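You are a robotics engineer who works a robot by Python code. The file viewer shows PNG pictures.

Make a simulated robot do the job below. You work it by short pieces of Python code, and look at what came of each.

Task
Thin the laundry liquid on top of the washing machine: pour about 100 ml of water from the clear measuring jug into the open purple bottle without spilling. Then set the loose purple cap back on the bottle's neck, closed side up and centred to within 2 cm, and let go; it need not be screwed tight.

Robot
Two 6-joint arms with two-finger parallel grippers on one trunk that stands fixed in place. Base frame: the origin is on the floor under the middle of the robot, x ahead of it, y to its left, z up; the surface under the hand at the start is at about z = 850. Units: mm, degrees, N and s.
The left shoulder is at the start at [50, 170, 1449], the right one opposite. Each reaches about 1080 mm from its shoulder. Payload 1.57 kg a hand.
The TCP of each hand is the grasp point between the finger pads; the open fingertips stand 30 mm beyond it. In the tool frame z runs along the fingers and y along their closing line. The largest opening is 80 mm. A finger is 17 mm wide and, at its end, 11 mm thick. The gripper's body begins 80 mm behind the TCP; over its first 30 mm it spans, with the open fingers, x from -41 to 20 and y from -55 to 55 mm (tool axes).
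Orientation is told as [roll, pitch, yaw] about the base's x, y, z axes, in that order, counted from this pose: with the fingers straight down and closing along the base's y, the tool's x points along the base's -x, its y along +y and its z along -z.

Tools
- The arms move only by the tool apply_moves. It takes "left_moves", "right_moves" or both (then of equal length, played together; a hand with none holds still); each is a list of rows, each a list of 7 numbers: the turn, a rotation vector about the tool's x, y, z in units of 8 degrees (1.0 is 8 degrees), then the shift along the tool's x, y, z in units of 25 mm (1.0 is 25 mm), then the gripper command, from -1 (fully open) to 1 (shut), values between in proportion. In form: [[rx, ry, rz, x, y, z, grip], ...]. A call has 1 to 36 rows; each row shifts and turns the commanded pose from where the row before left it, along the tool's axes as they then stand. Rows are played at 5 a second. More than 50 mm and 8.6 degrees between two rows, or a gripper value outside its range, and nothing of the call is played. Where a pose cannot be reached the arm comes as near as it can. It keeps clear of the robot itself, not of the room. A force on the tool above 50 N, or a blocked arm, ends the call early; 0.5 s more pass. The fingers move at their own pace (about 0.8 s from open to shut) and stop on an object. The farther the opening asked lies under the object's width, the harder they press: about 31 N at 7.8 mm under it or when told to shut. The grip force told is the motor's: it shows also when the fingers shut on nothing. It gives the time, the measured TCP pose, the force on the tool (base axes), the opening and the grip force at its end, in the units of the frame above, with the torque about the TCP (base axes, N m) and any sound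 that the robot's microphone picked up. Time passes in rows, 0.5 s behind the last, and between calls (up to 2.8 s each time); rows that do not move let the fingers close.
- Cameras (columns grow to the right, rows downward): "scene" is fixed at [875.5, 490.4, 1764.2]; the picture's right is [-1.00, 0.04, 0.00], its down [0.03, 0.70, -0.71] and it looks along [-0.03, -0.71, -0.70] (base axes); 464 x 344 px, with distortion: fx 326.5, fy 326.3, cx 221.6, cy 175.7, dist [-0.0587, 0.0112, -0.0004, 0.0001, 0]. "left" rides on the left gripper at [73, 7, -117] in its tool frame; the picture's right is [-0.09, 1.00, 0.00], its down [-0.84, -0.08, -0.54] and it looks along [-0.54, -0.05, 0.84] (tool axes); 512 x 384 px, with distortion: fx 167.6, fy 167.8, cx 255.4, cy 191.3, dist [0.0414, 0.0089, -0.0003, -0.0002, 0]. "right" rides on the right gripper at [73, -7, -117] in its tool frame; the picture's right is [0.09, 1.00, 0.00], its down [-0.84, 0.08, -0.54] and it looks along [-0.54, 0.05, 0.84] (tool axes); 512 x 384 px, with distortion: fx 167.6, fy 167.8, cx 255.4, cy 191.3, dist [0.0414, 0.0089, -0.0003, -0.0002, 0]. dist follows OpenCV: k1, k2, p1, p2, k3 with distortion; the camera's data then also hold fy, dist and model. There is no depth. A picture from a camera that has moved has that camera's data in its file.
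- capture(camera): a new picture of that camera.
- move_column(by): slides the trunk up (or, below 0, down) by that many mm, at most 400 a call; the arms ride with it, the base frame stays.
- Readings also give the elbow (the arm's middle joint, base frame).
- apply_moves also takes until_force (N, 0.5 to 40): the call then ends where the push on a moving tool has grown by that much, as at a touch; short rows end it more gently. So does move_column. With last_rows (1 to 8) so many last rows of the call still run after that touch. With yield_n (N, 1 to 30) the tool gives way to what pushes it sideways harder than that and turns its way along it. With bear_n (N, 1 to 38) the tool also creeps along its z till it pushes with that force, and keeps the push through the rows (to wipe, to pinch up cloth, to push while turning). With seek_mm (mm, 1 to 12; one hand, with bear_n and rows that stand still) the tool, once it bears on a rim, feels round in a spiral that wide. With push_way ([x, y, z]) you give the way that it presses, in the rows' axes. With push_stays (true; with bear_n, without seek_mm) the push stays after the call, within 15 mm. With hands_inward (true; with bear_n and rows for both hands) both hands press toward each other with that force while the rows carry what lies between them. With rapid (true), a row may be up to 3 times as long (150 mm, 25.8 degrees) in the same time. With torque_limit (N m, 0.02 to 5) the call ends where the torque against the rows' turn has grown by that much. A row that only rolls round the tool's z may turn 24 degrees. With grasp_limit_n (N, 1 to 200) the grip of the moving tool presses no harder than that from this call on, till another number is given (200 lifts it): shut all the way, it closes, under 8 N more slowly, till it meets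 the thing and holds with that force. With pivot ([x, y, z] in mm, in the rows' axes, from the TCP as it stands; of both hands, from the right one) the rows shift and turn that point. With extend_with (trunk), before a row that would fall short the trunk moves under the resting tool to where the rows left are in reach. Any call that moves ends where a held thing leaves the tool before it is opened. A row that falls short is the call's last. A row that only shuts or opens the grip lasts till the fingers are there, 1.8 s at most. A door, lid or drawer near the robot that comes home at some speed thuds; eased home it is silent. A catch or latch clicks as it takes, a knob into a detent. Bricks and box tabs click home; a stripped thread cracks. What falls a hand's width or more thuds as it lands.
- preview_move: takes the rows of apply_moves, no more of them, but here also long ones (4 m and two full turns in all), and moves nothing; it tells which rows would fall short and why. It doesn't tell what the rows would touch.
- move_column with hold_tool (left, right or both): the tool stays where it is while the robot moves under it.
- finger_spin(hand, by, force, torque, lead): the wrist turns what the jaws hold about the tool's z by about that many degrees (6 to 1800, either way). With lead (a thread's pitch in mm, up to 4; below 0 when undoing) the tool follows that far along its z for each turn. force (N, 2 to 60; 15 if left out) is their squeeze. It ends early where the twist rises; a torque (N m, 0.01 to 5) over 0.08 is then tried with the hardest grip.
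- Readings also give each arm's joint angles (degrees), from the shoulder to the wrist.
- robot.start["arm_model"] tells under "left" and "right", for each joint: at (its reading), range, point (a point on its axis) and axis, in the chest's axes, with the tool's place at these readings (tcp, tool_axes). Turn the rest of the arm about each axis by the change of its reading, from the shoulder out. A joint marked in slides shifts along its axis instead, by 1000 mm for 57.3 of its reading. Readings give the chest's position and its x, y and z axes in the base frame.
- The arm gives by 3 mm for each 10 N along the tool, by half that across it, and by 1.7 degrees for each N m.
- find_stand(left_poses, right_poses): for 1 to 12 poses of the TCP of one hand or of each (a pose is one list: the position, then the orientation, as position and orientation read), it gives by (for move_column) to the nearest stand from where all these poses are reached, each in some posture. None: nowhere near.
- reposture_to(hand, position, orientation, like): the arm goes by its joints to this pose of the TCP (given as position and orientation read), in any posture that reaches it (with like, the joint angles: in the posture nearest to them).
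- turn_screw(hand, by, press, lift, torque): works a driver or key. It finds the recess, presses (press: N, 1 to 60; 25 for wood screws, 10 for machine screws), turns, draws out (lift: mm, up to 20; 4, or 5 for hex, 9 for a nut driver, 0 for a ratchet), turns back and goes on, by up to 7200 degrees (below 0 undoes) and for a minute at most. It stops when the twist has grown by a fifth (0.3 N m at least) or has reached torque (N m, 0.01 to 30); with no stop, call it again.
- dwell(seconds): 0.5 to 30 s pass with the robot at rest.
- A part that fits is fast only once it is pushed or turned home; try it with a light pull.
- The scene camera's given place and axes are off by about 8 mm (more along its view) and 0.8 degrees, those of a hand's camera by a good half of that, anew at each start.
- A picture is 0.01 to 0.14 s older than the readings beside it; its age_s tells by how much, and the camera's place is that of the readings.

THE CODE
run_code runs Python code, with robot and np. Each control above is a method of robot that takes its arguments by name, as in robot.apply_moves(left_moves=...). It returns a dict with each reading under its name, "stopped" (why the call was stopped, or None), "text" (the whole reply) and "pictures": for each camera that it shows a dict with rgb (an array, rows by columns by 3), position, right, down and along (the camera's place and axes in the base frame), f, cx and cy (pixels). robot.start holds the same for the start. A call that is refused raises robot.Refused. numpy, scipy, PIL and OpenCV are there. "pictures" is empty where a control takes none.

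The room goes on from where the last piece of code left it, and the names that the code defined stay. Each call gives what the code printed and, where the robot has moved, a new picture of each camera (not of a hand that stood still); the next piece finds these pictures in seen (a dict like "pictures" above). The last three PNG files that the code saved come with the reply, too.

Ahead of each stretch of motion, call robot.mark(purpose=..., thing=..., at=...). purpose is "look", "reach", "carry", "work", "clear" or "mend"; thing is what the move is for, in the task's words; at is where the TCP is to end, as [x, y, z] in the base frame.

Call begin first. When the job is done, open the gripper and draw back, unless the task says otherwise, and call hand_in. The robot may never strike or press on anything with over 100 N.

Request:
begin()

```text
The code runs in /workdir/runs/start0.
clock: 0.0
left_position: [794.4, 170.4, 1225.6]
left_orientation: [0.0, 0.2, 0.0]
left_force: [-0.2, 0.1, 0.3]
left_torque: [0.0, 0.03, -0.03]
left_width: 79.9
left_finger_force: 0.1
left_joint angles: [0.0, 0.0, 8.5, 11.1, 0.0, -90.0, 0.0]
left_elbow: [689.5, 170.7, 1448.9]
right_position: [794.2, -169.1, 1227.8]
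right_orientation: [0.1, 0.1, 0.0]
right_force: [0.0, -0.3, 0.4]
right_torque: [-0.01, 0.02, 0.01]
right_width: 79.9
right_finger_force: 0.0
right_joint angles: [0.0, 0.0, 8.8, 10.8, 0.0, -90.0, 0.0]
right_elbow: [691.2, -169.1, 1448.4]
trunk travel left (down, up): [-954.0, 16.0]
chest position: [1.7, -0.6, 1449.5]
chest axes: [[1.0, 0.0, -0.0018], [0.0, 1.0, 0.0], [0.0018, 0.0, 1.0]]
at 0 s; pictures: scene, right, left
```

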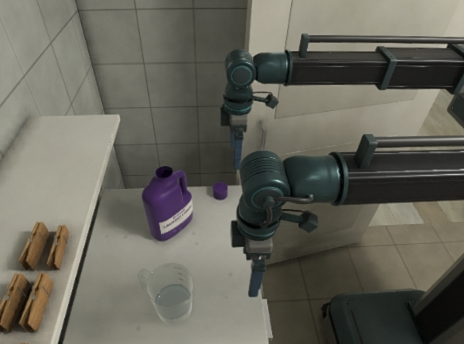

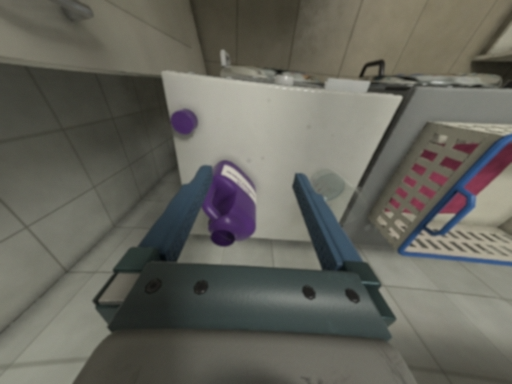

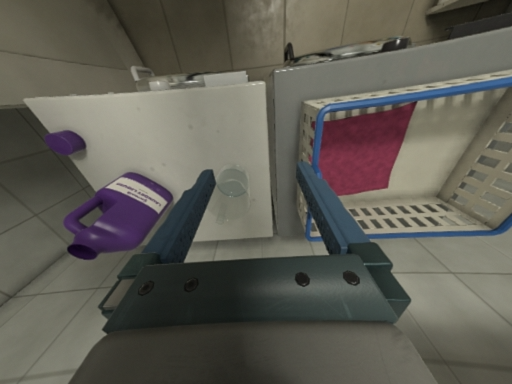

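```python
import cv2, json
from PIL import Image
S=robot.start
print(S.keys())
print(json.dumps(S['arm_model'],default=str))
for k,p in S['pictures'].items():
    print(k,{a:b for a,b in p.items() if a!='rgb'})
def crop(p,box,s,name):
    im=Image.fromarray(np.asarray(p['rgb']).astype(np.uint8)).crop(box)
    im=im.resize((im.width*s,im.height*s),Image.BICUBIC); im.save(name)
crop(S['pictures']['scene'],(110,150,270,344),6,'a.png')
crop(S['pictures']['left'],(20,80,300,280),4,'b.png')
crop(S['pictures']['right'],(150,60,390,260),5,'c.png')
```

```text
dict_keys(['stopped', 'text', 'clock', 'left_position', 'left_orientation', 'left_force', 'left_torque', 'left_width', 'left_finger_force', 'left_joint angles', 'left_elbow', 'right_position', 'right_orientation', 'right_force', 'right_torque', 'right_width', 'right_finger_force', 'right_joint angles', 'right_elbow', 'trunk travel left (down, up)', 'chest position', 'chest axes', 'pictures', 'arm_model'])
{"left": {"at": [0.0, 0.0, 8.46, 11.1, 0.0, -89.96, 0.0], "range": [[-107.0, 107.0], [0.0, 0.0], [0.0, 14.0], [0.0, 14.0], [-164.0, 164.0], [-115.0, 115.0], [-172.0, 172.0]], "point": [[47.6, 170.0, -109.2], [47.4, 170.0, 0.8], [475.1, 170.0, 1.6], [688.9, 170.0, 1.9], [688.9, 170.0, 1.9], [788.9, 170.0, 2.1], [789.1, 170.0, -62.9]], "axis": [[-0.0018, 0.0, 1.0], [0.0, 0.0, 0.0], [1.0, 0.0, 0.0018], [1.0, 0.0, 0.0018], [-1.0, 0.0, -0.0018], [0.0, -1.0, -0.0001], [-0.0025, -0.0001, 1.0]], "slides": [false, false, true, true, false, false, false], "tcp": [789.4, 170.0, -217.9], "tool_axes": [[-1.0, 0.0, -0.0025], [0.0, 1.0, 0.0001], [0.0025, 0.0001, -1.0]]}, "right": {"at": [0.0, 0.01, 8.81, 10.75, 0.0, -89.96, 0.0], "range": [[-107.0, 107.0], [0.0, 0.0], [0.0, 14.0], [0.0, 14.0], [-164.0, 164.0], [-115.0, 115.0], [-172.0,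 172.0]], "point": [[47.6, -170.0, -109.2], [47.4, -170.0, 0.8], [481.3, -170.0, 1.6], [688.9, -170.0, 1.9], [688.9, -170.0, 1.9], [788.9, -170.0, 2.1], [789.1, -170.0, -62.9]], "axis": [[0.0018, 0.0, -1.0], [0.0, 0.0, 0.0], [1.0, 0.0, 0.0018], [1.0, 0.0, 0.0018], [1.0, 0.0, 0.0018], [0.0, -1.0, 0.0], [0.0025, 0.0, -1.0]], "slides": [false, false, true, true, false, false, false], "tcp": [789.4, -170.0, -217.9], "tool_axes": [[-1.0, 0.0, -0.0025], [0.0, 1.0, 0.0], [0.0025, 0.0, -1.0]]}}
scene {'position': array([ 875.5,  490.4, 1764.2]), 'right': array([-0.9991,  0.0418,  0.    ]), 'down': array([ 0.0293,  0.7002, -0.7133]), 'along': array([-0.0298, -0.7127, -0.7008]), 'f': 326.5, 'cx': 221.6, 'cy': 175.7, 'fy': 326.3, 'dist': array([-0.0587,  0.0112, -0.0004,  0.0001,  0.    ]), 'model': 'radial', 'age_s': 0.027}
right {'position': array([ 721.5, -177.7, 1343.6]), 'right': array([-0.0913,  0.9959, -0.0019]), 'down': array([0.8377, 0.0778, 0.5405]), 'along': array([ 0.5384,  0.0479, -0.8413]), 'f': 167.6, 'cx': 255.4, 'cy': 191.3, 'fy': 167.8, 'dist': array([ 0.0414,  0.0089, -0.0003, -0.0002,  0.    ]), 'model': 'radial', 'age_s': 0.031}
left {'position': array([ 721.5,  177.2, 1343.8]), 'right': array([9.170e-02, 9.958e-01, 3.000e-04]), 'down': array([ 0.8374, -0.0772,  0.5411]), 'along': array([ 0.5388, -0.0495, -0.8409]), 'f': 167.6, 'cx': 255.4, 'cy': 191.3, 'fy': 167.8, 'dist': array([ 0.0414,  0.0089, -0.0003, -0.0002,  0.    ]), 'model': 'radial', 'age_s': 0.04}
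at 0 s; pictures: a.png, b.png, c.png
```

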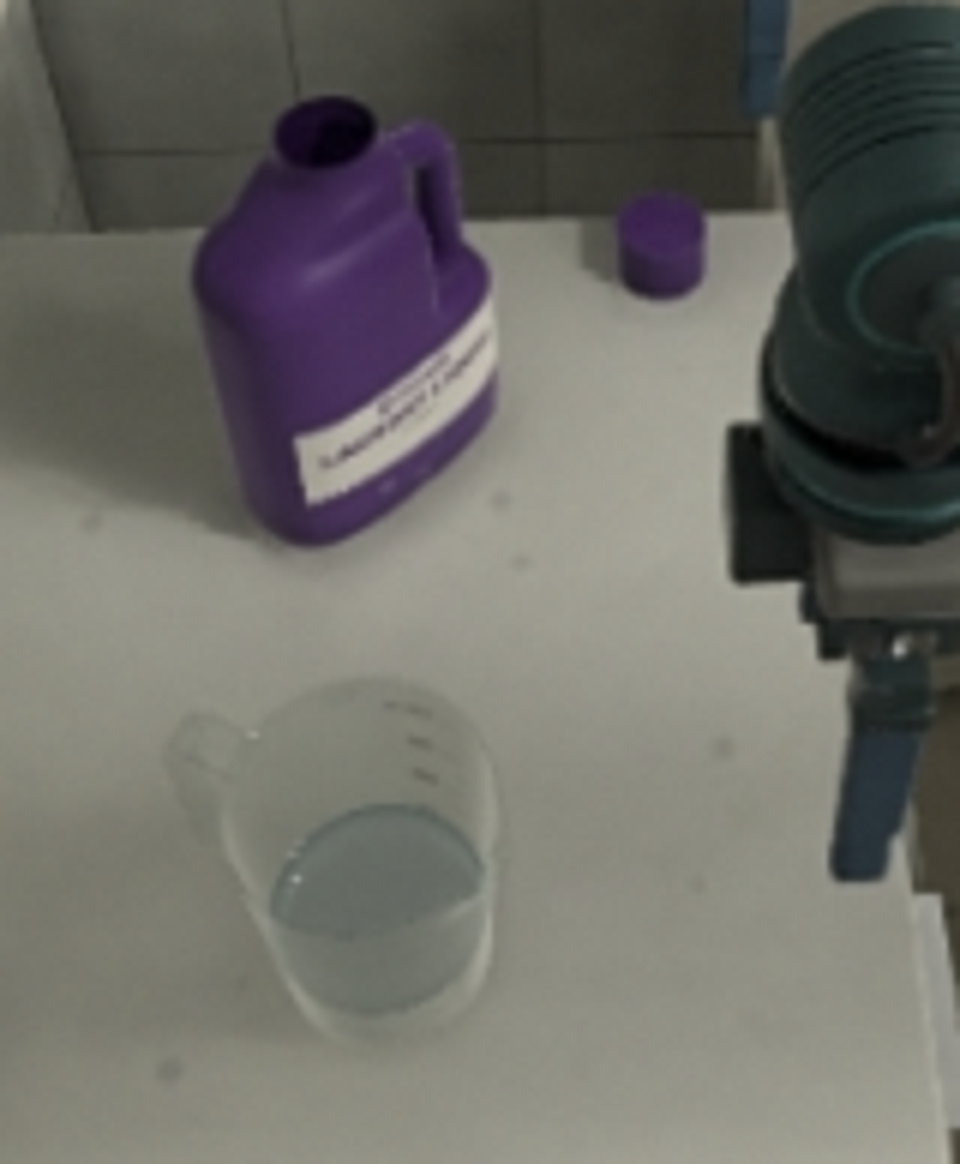

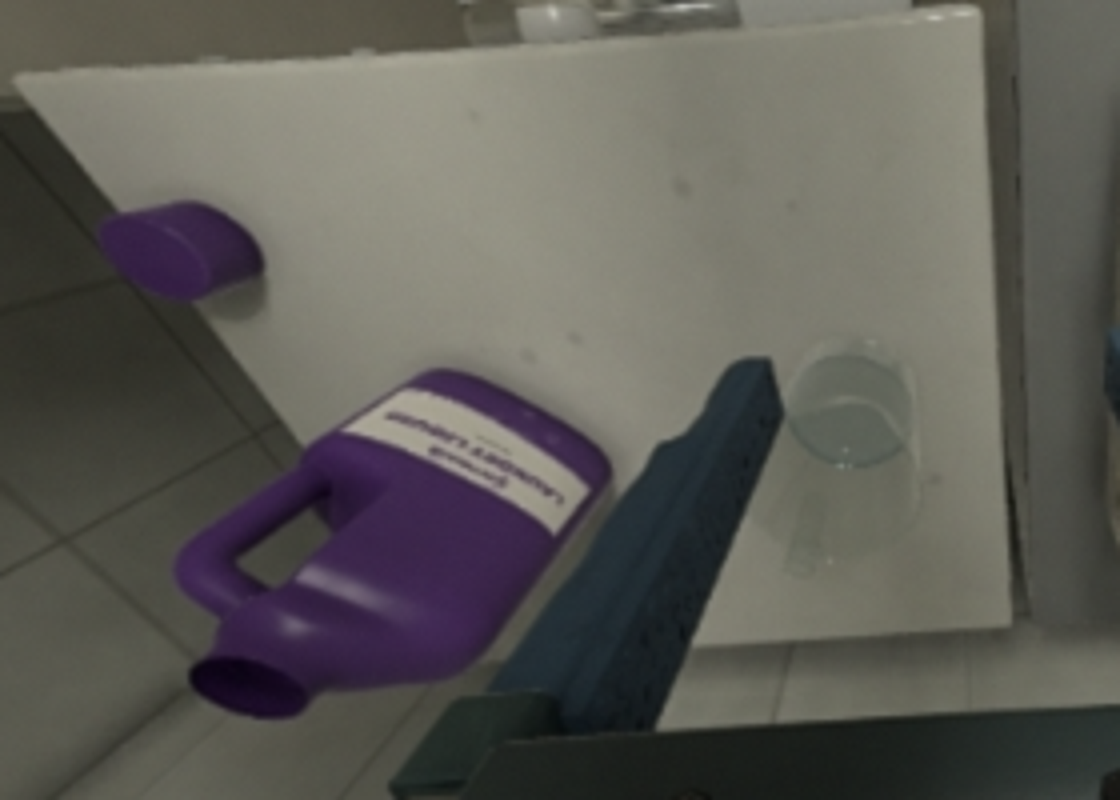

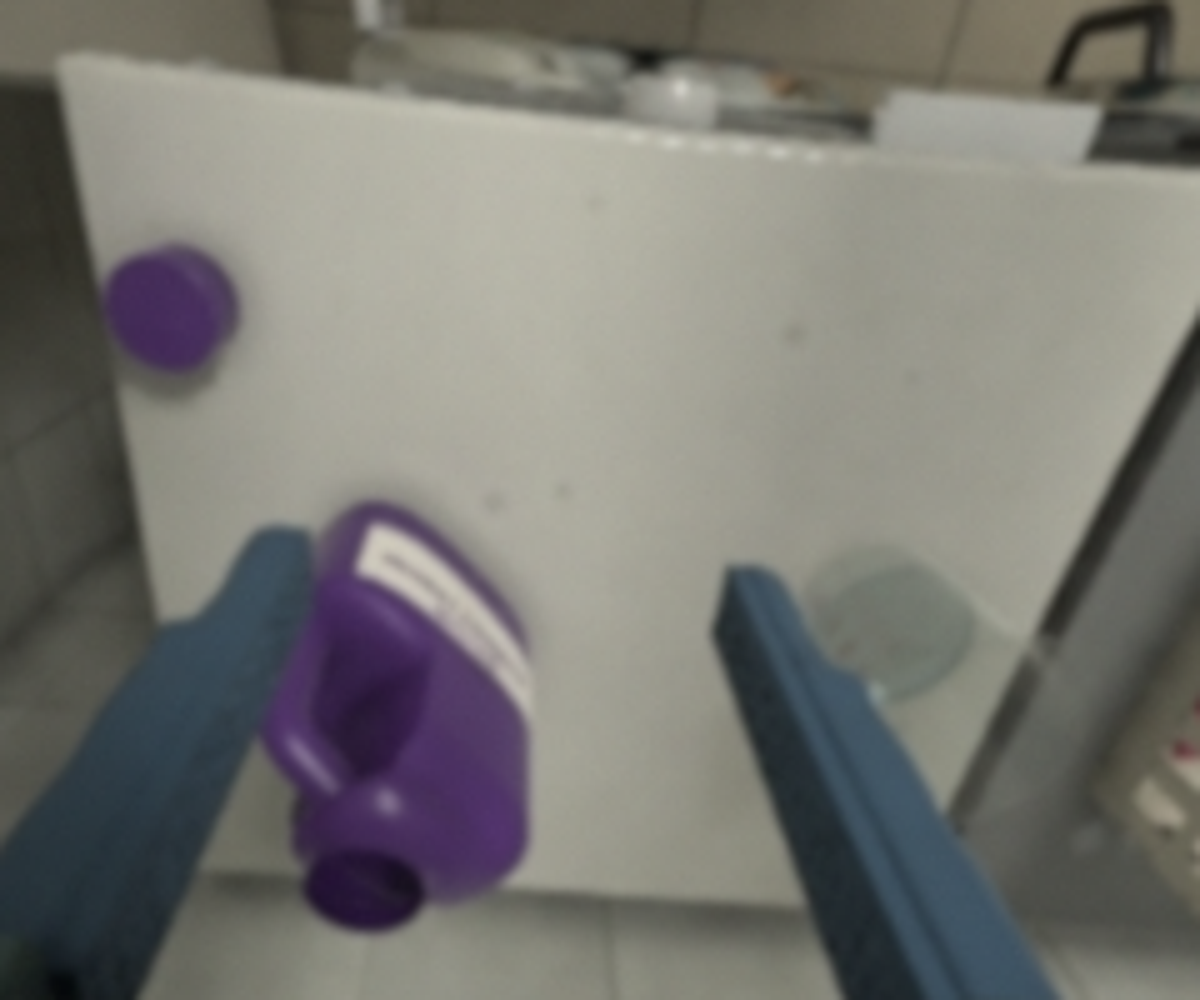

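```python
def avg(cam,n=12):
    ims=[];p=None
    for i in range(n):
        r=robot.capture(camera=cam); p=r['pictures'][cam]; ims.append(np.asarray(p['rgb']).astype(float))
    q=dict(p); q['rgb']=np.mean(ims,0); q['sd']=np.std(ims,0).mean(); return q
A={c:avg(c) for c in ['scene','left','right']}
print({c:A[c]['sd'] for c in A})
def crop2(p,box,s,name,lo=None,hi=None,grid=0):
    a=np.asarray(p['rgb']).astype(np.float32)[box[1]:box[3],box[0]:box[2]]
    a=cv2.resize(a,None,fx=s,fy=s,interpolation=cv2.INTER_CUBIC)
    if lo is not None: a=(a-lo)/(hi-lo)*255
    a=np.clip(a,0,255).astype(np.uint8)
    if name: Image.fromarray(a).save(name)
    return a
crop2(A['scene'],(130,255,205,330),14,'a.png',90,170)
crop2(A['left'],(195,155,265,235),13,'b.png',80,140)
crop2(A['right'],(295,155,375,235),13,'c.png',110,180)
print(robot.preview_move(left_moves=[[0,0,0,0,0,2,-1]]*6)['text'])
print(robot.capture(camera='scene')['text'])
```

```text
{'scene': np.float64(0.7162574807965312), 'left': np.float64(3.1800336446216644), 'right': np.float64(4.347513704133142)}
left hand would fall short: row 1, 2, 3, 4, 5, 6 (row 1: the arm can't take that pose from this posture; short by 50.0 mm and 0.0 degrees; the last pose is in reach with the trunk moved by -300.0 mm; with extend_with the robot looks for a place from which the rows are in reach)
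taken
at 0 s; pictures: scene, a.png, b.png, c.png
```

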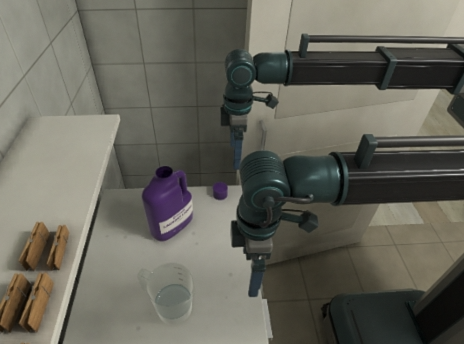

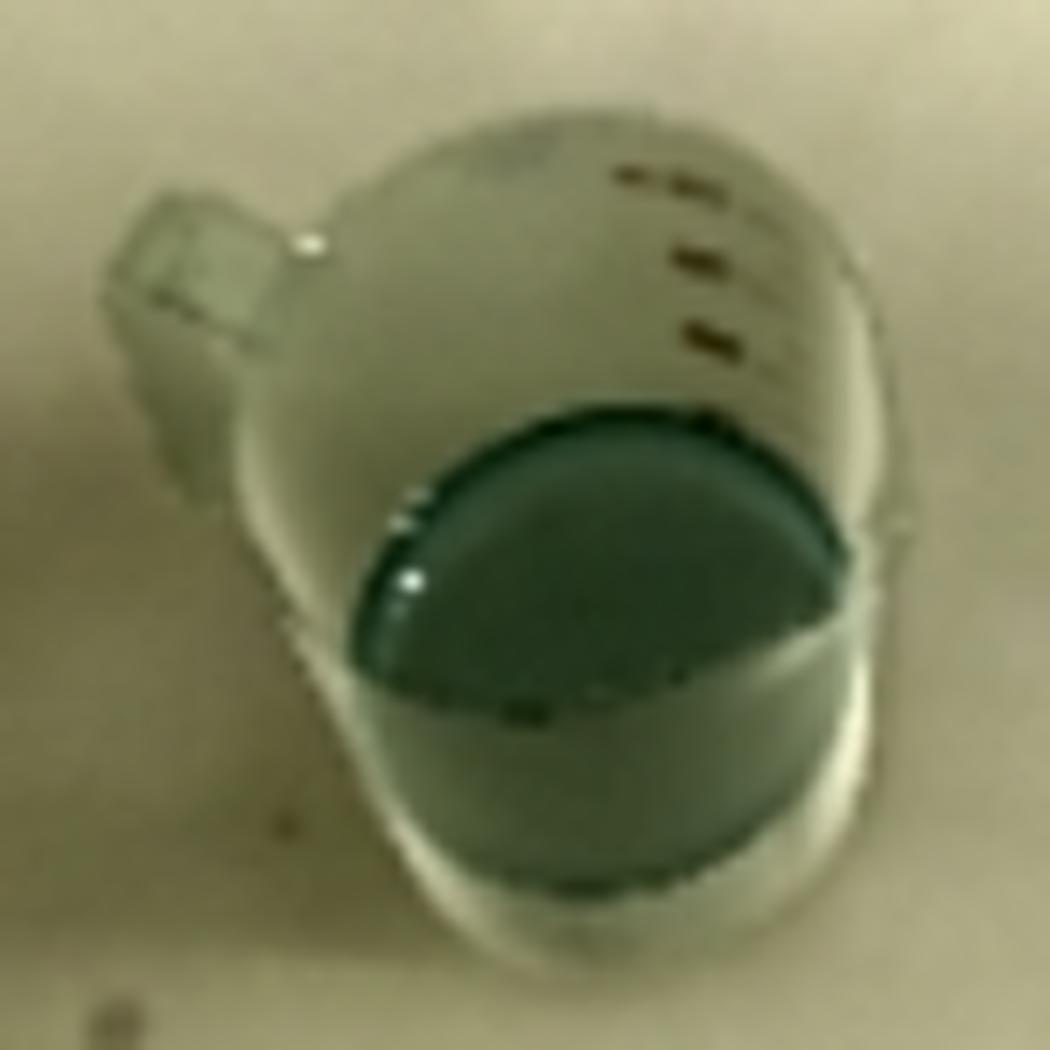

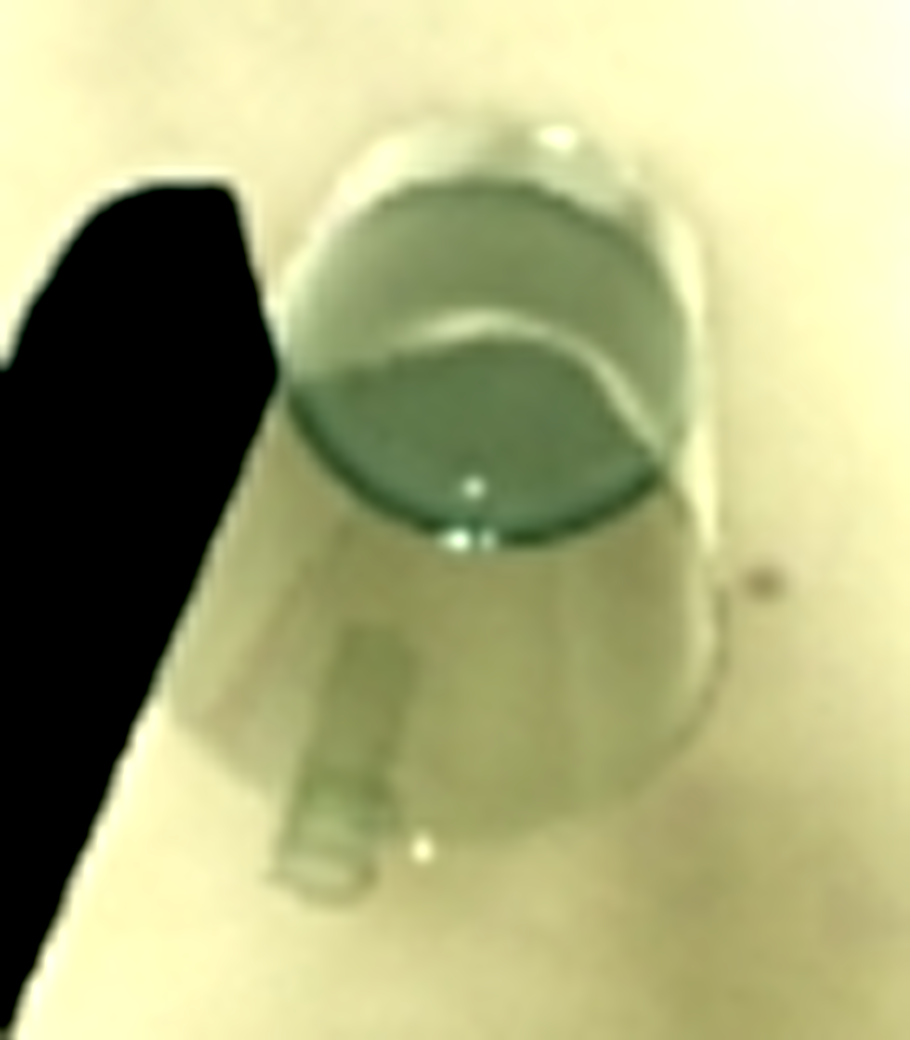

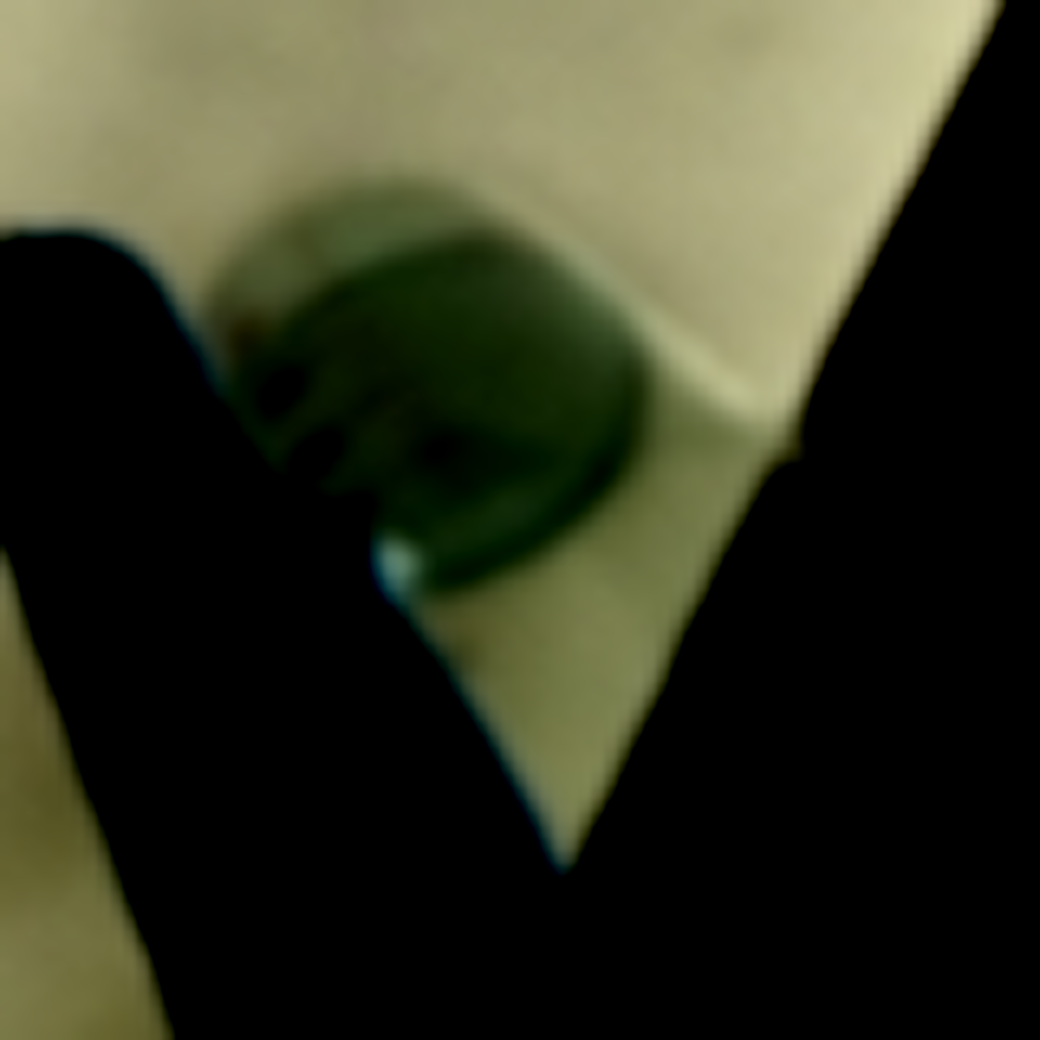

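```python
from scipy.spatial.transform import Rotation as Rot
from scipy.optimize import least_squares
np.set_printoptions(precision=2,suppress=True,linewidth=160)
A={c:avg(c,30) for c in ['scene','left','right']}
def KK(p): return np.array([[p['f'],0,p['cx']],[0,p['fy'],p['cy']],[0,0,1.]])
def RR(p):
    M=np.array([p['right'],p['down'],p['along']],float); u,s,v=np.linalg.svd(M); return u@v
def proj(p,X):
    X=np.atleast_2d(np.asarray(X,float)); c=(X-p['position'])@RR(p).T
    return cv2.projectPoints(c,np.zeros(3),np.zeros(3),KK(p),np.asarray(p['dist'],float))[0].reshape(-1,2)
def ray(p,uv):
    n=cv2.undistortPoints(np.array(uv,float).reshape(-1,1,2),KK(p),np.asarray(p['dist'],float)).reshape(-1,2)
    d=np.c_[n,np.ones(len(n))]@RR(p); return d/np.linalg.norm(d,axis=1)[:,None]
def onz(p,uv,z):
    d=ray(p,uv); t=(z-p['position'][2])/d[:,2]; return p['position']+d*t[:,None]
def tri(obs):
    M=np.zeros((3,3));b=np.zeros(3)
    for p,uv in obs:
        d=ray(p,uv)[0];Q=np.eye(3)-np.outer(d,d);M+=Q;b+=Q@p['position']
    X=np.linalg.solve(M,b); return X,[np.round(proj(p,X)[0]-np.ravel(uv),1) for p,uv in obs]
def px(off,s,uv): return (np.array(uv,float)+.5)/s-.5+off
def blob(p,uv,r=3):
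    g=np.asarray(p['rgb']).mean(2);u,v=np.round(uv).astype(int)
    w=g[v-r:v+r+1,u-r:u+r+1];Y,X=np.mgrid[v-r:v+r+1,u-r:u+r+1]
    f=lambda q:(q[0]+q[1]*(X-u)+q[2]*(Y-v)-q[3]*np.exp(-((X-q[4])**2+(Y-q[5])**2)/2/q[6]**2)-w).ravel()
    q=least_squares(f,[w.mean(),0,0,10,uv[0],uv[1],1.2]).x; return q[4:6]
O={'scene':{k:px((110,150),6,v) for k,v in dict(s1=(500,500),s2=(520,562),s3=(722,748),s4=(698,884),s5=(168,1070)).items()},
'left':{k:px((20,80),4,v) for k,v in dict(s1=(528,356),s2=(574,338),s3=(682,186),s4=(792,205),s5=(934,479),s7=(473,116)).items()},
'right':{k:px((150,60),5,v) for k,v in dict(s1=(494,502),s2=(562,490),s3=(795,334),s4=(913,378),s7=(596,203)).items()}}
for c in O:
    for k in O[c]: O[c][k]=blob(A[c],O[c][k])
for k in ['s1','s2','s3','s4','s5','s7']:
    print(k,*tri([(A[c],O[c][k]) for c in O if k in O[c]]),[onz(A[c],O[c][k],850)[0][:2] for c in O if k in O[c]])
print('neck',tri([(A['scene'],px((110,150),6,(326,133))),(A['left'],px((20,80),4,(250,686))),(A['right'],px((150,60),5,(364,889)))]))
print('cap',tri([(A['scene'],px((110,150),6,(661,225))),(A['left'],px((20,80),4,(155,256))),(A['right'],px((150,60),5,(162,311)))]))
crop2(A['scene'],(135,155,240,250),11,'a.png',0,140)
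crop2(A['left'],(40,120,180,270),7,'b.png',0,140)
crop2(A['right'],(160,100,270,255),7,'c.png',0,170)
```

```text
s1 [ 939.04 -185.97  821.86] [array([ 2.3, -0.1]), array([2.1, 1.3]), array([-1.2,  0.8])] [array([ 945.1 , -165.52]), array([ 922.49, -171.1 ]), array([ 924.28, -181.82])]
s2 [ 926.52 -141.76  823.41] [array([ 2.5, -0.1]), array([2. , 1.4]), array([-1.3,  0.9])] [array([ 933.49, -123.99]), array([ 910.94, -129.71]), array([ 912.79, -139.88])]
s3 [818.27 -18.79 827.79] [array([ 2.9, -0. ]), array([1.4, 1.9]), array([-1.3,  1.2])] [array([828.47,  -7.03]), array([808.89, -12.68]), array([810.7 , -22.81])]
s4 [836.14  56.86 828.73] [array([2.8, 0.1]), array([1.1, 1.8]), array([-1.4,  1. ])] [array([845.21,  66.2 ]), array([826.37,  59.82]), array([828.43,  50.1 ])]
s5 [1098.8   133.74  812.96] [array([0.2, 0.4]), array([-0.2,  0.2])] [array([1090.79,  146.54]), array([1071.6 ,  137.69])]
s7 [ 757.54 -140.64  835.48] [array([0.2, 0.4]), array([ 0. , -0.4])] [array([ 755.67, -131.52]), array([ 757.34, -141.7 ])]
neck (array([1013.51, -227.52, 1085.7 ]), [array([ 2. , -0.9]), array([5. , 1.1]), array([-1.3, -0.1])])
cap (array([ 834.96, -372.38,  855.78]), [array([ 3. , -0.3]), array([4.9, 2.3]), array([-1.5,  1.7])])
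at 0 s; pictures: a.png, b.png, c.png
```

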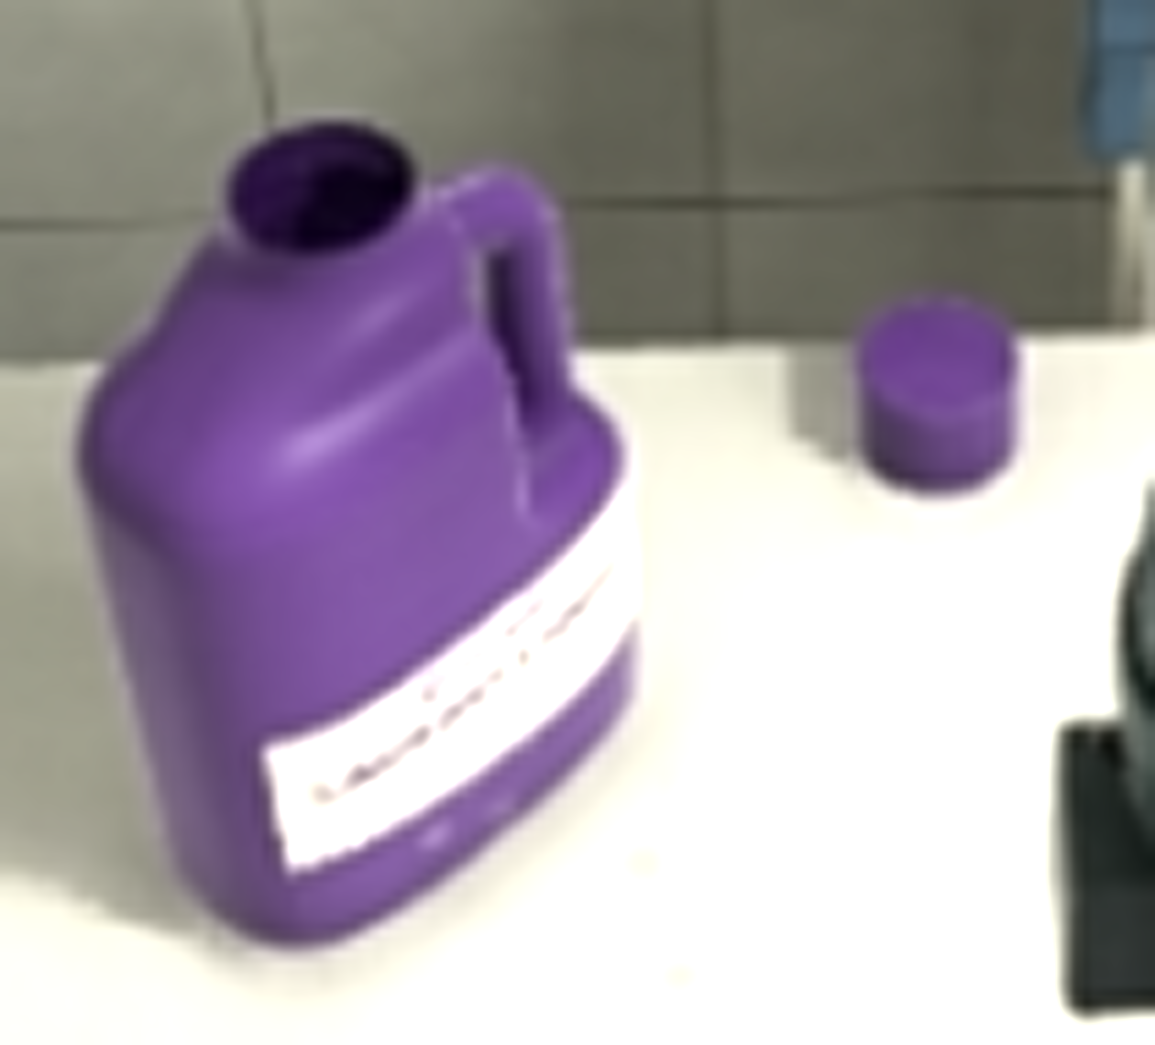

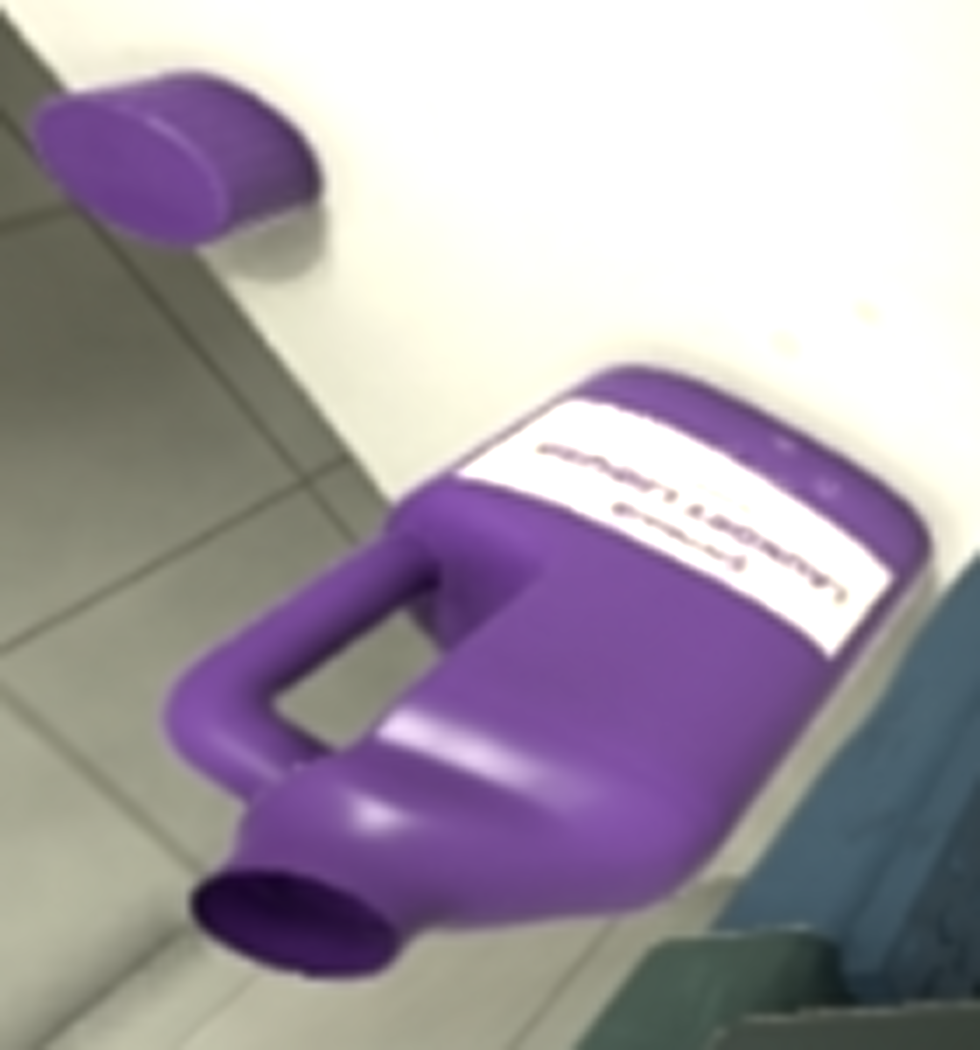

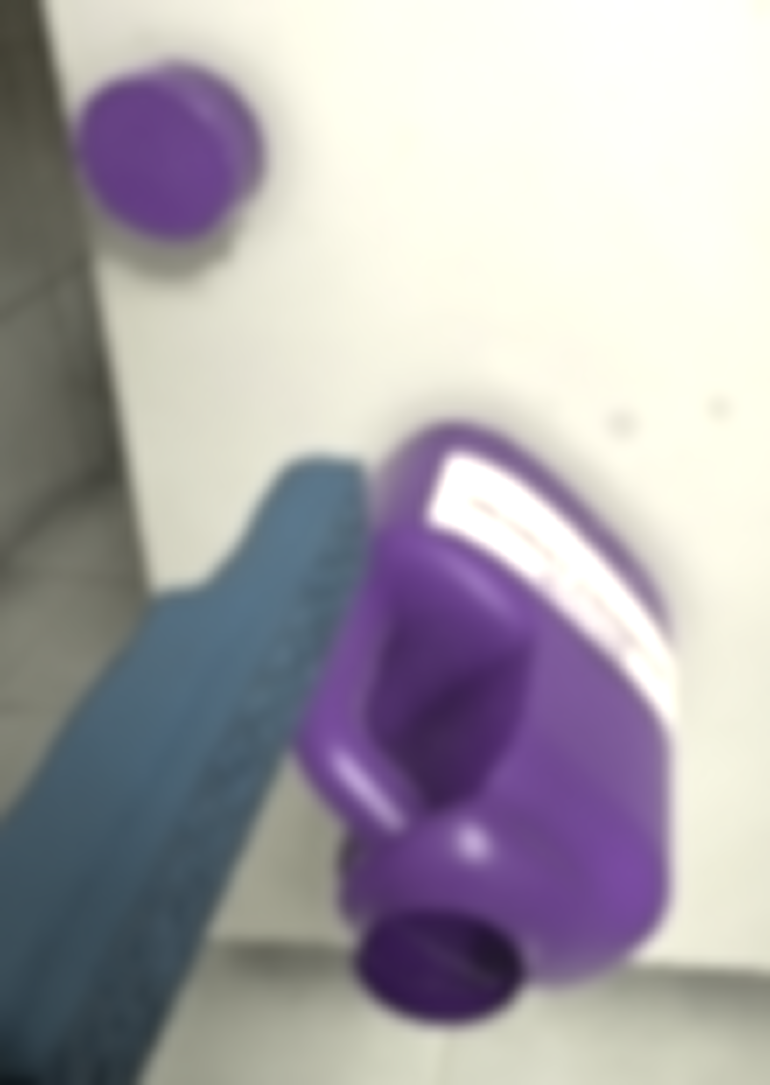

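```python
crop2(A['scene'],(210,110,290,310),7,'a.png',0,170)
crop2(A['left'],(90,140,420,340),4,'b.png',0,140)
crop2(A['scene'],(0,0,464,344),3,'c.png',0,200)
```

```text
at 0 s; pictures: a.png, b.png, c.png
```

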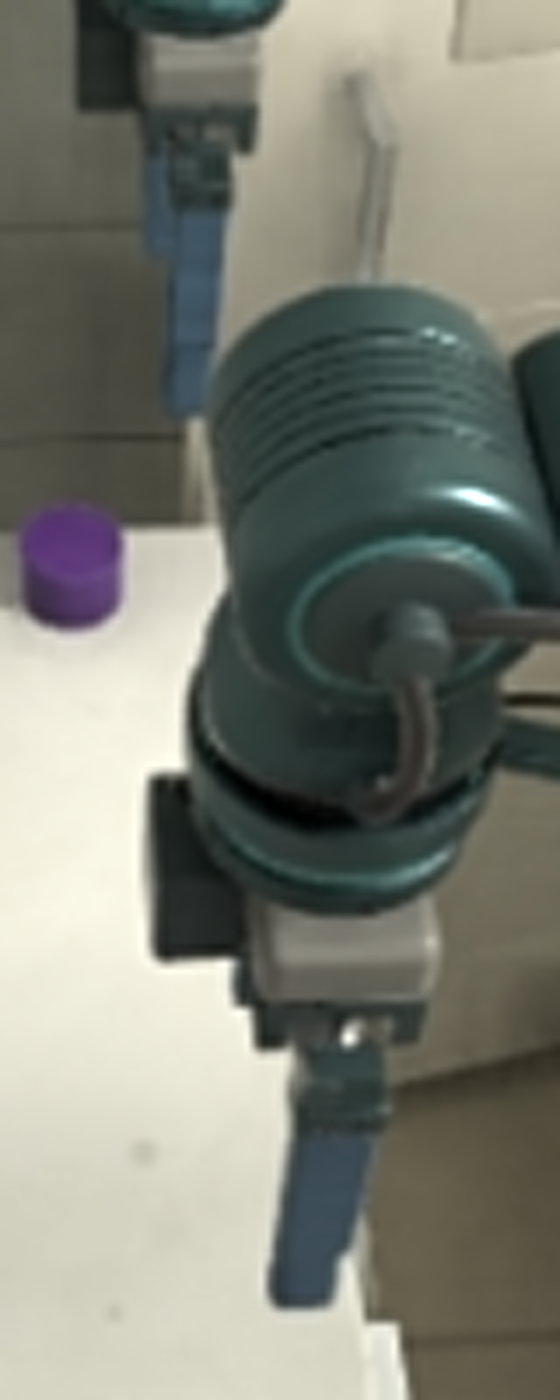

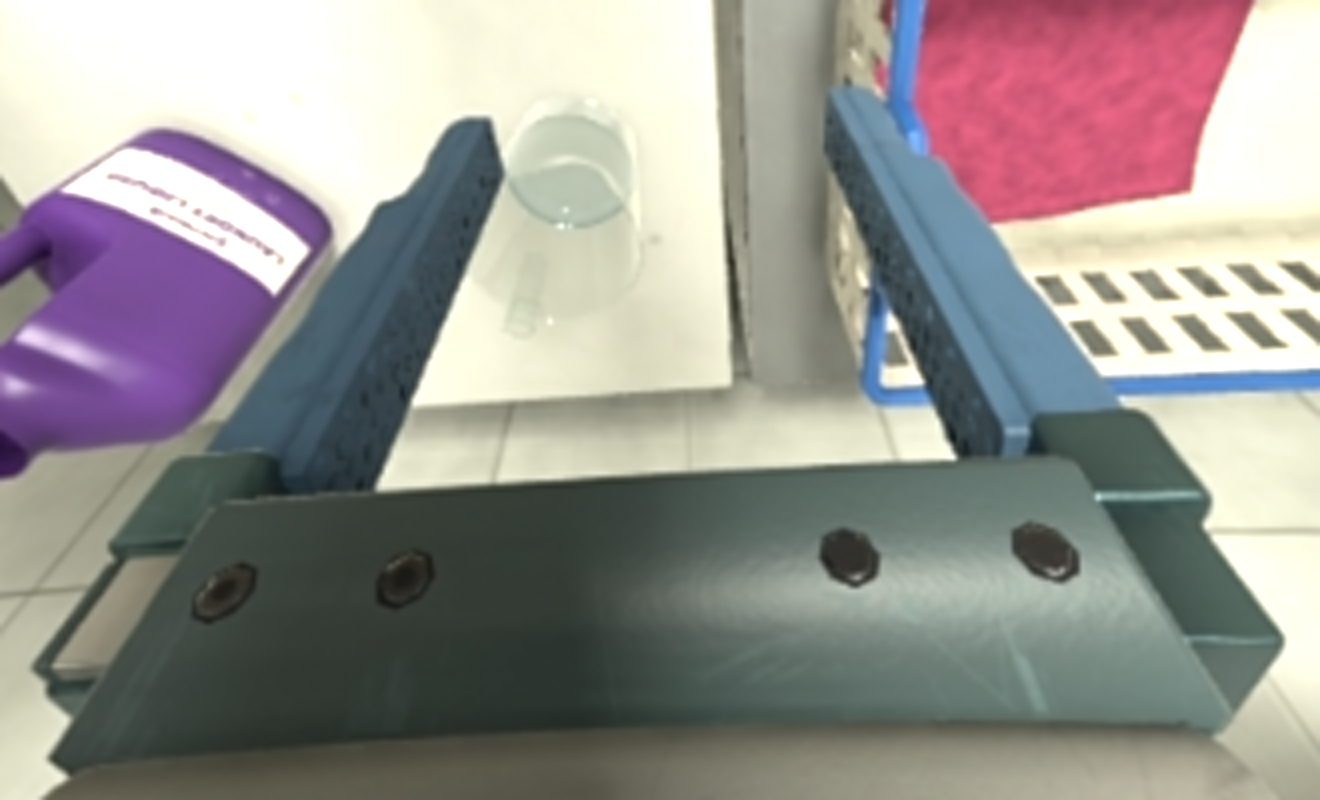

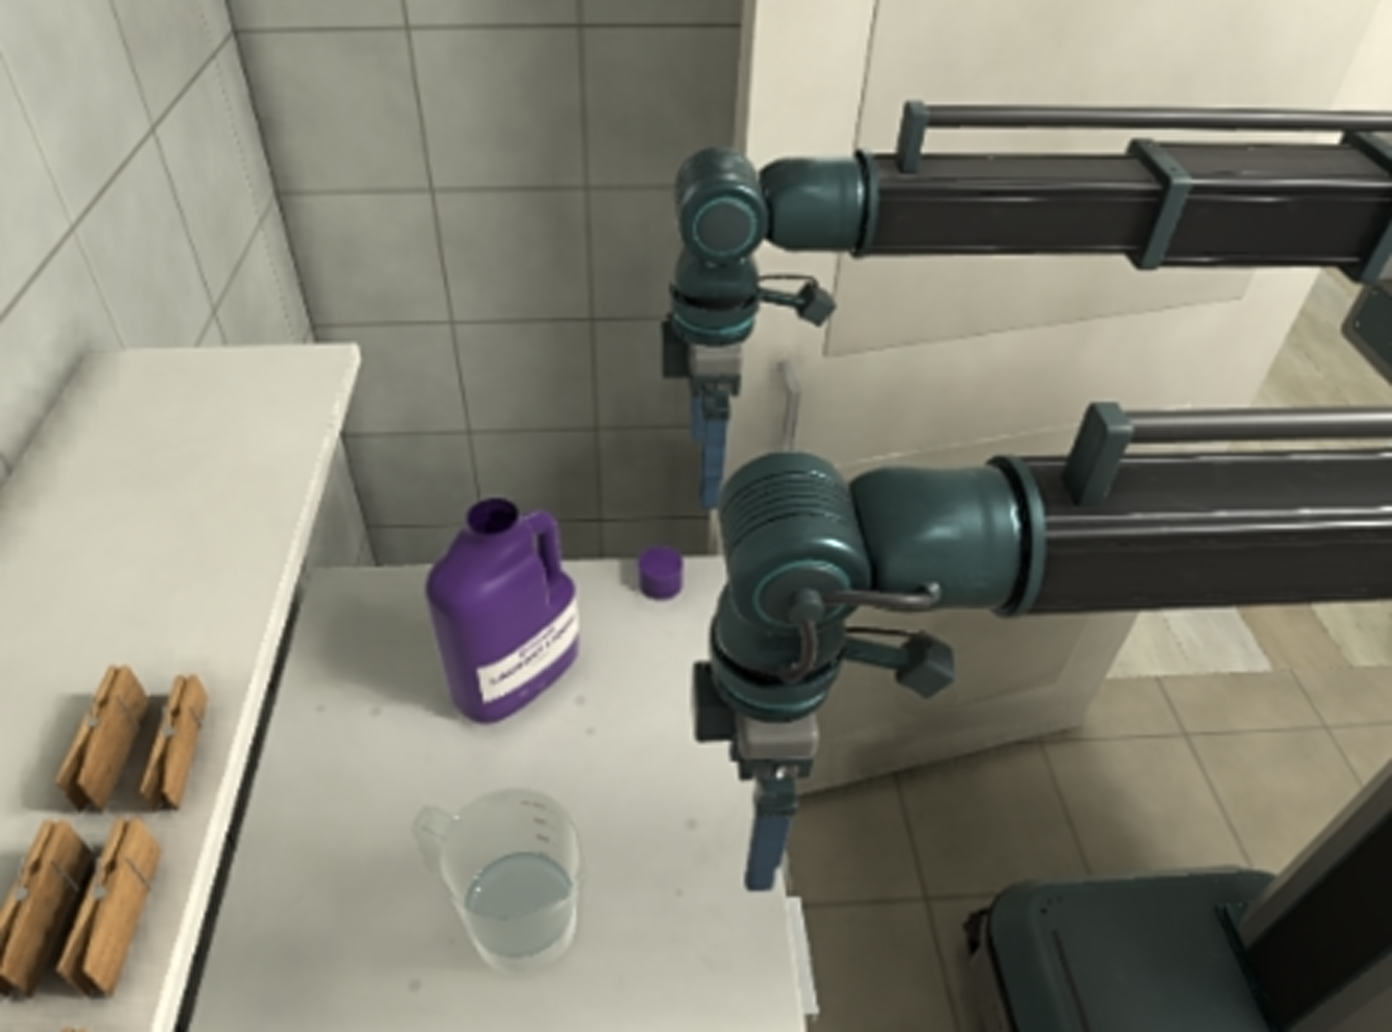

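```python
crop2(A['left'],(0,0,512,384),3,'a.png',0,180)
crop2(A['right'],(0,0,512,384),3,'b.png',0,200)
crop2(A['right'],(90,140,420,340),4,'c.png',0,180)
```

```text
at 0 s; pictures: a.png, b.png, c.png
```

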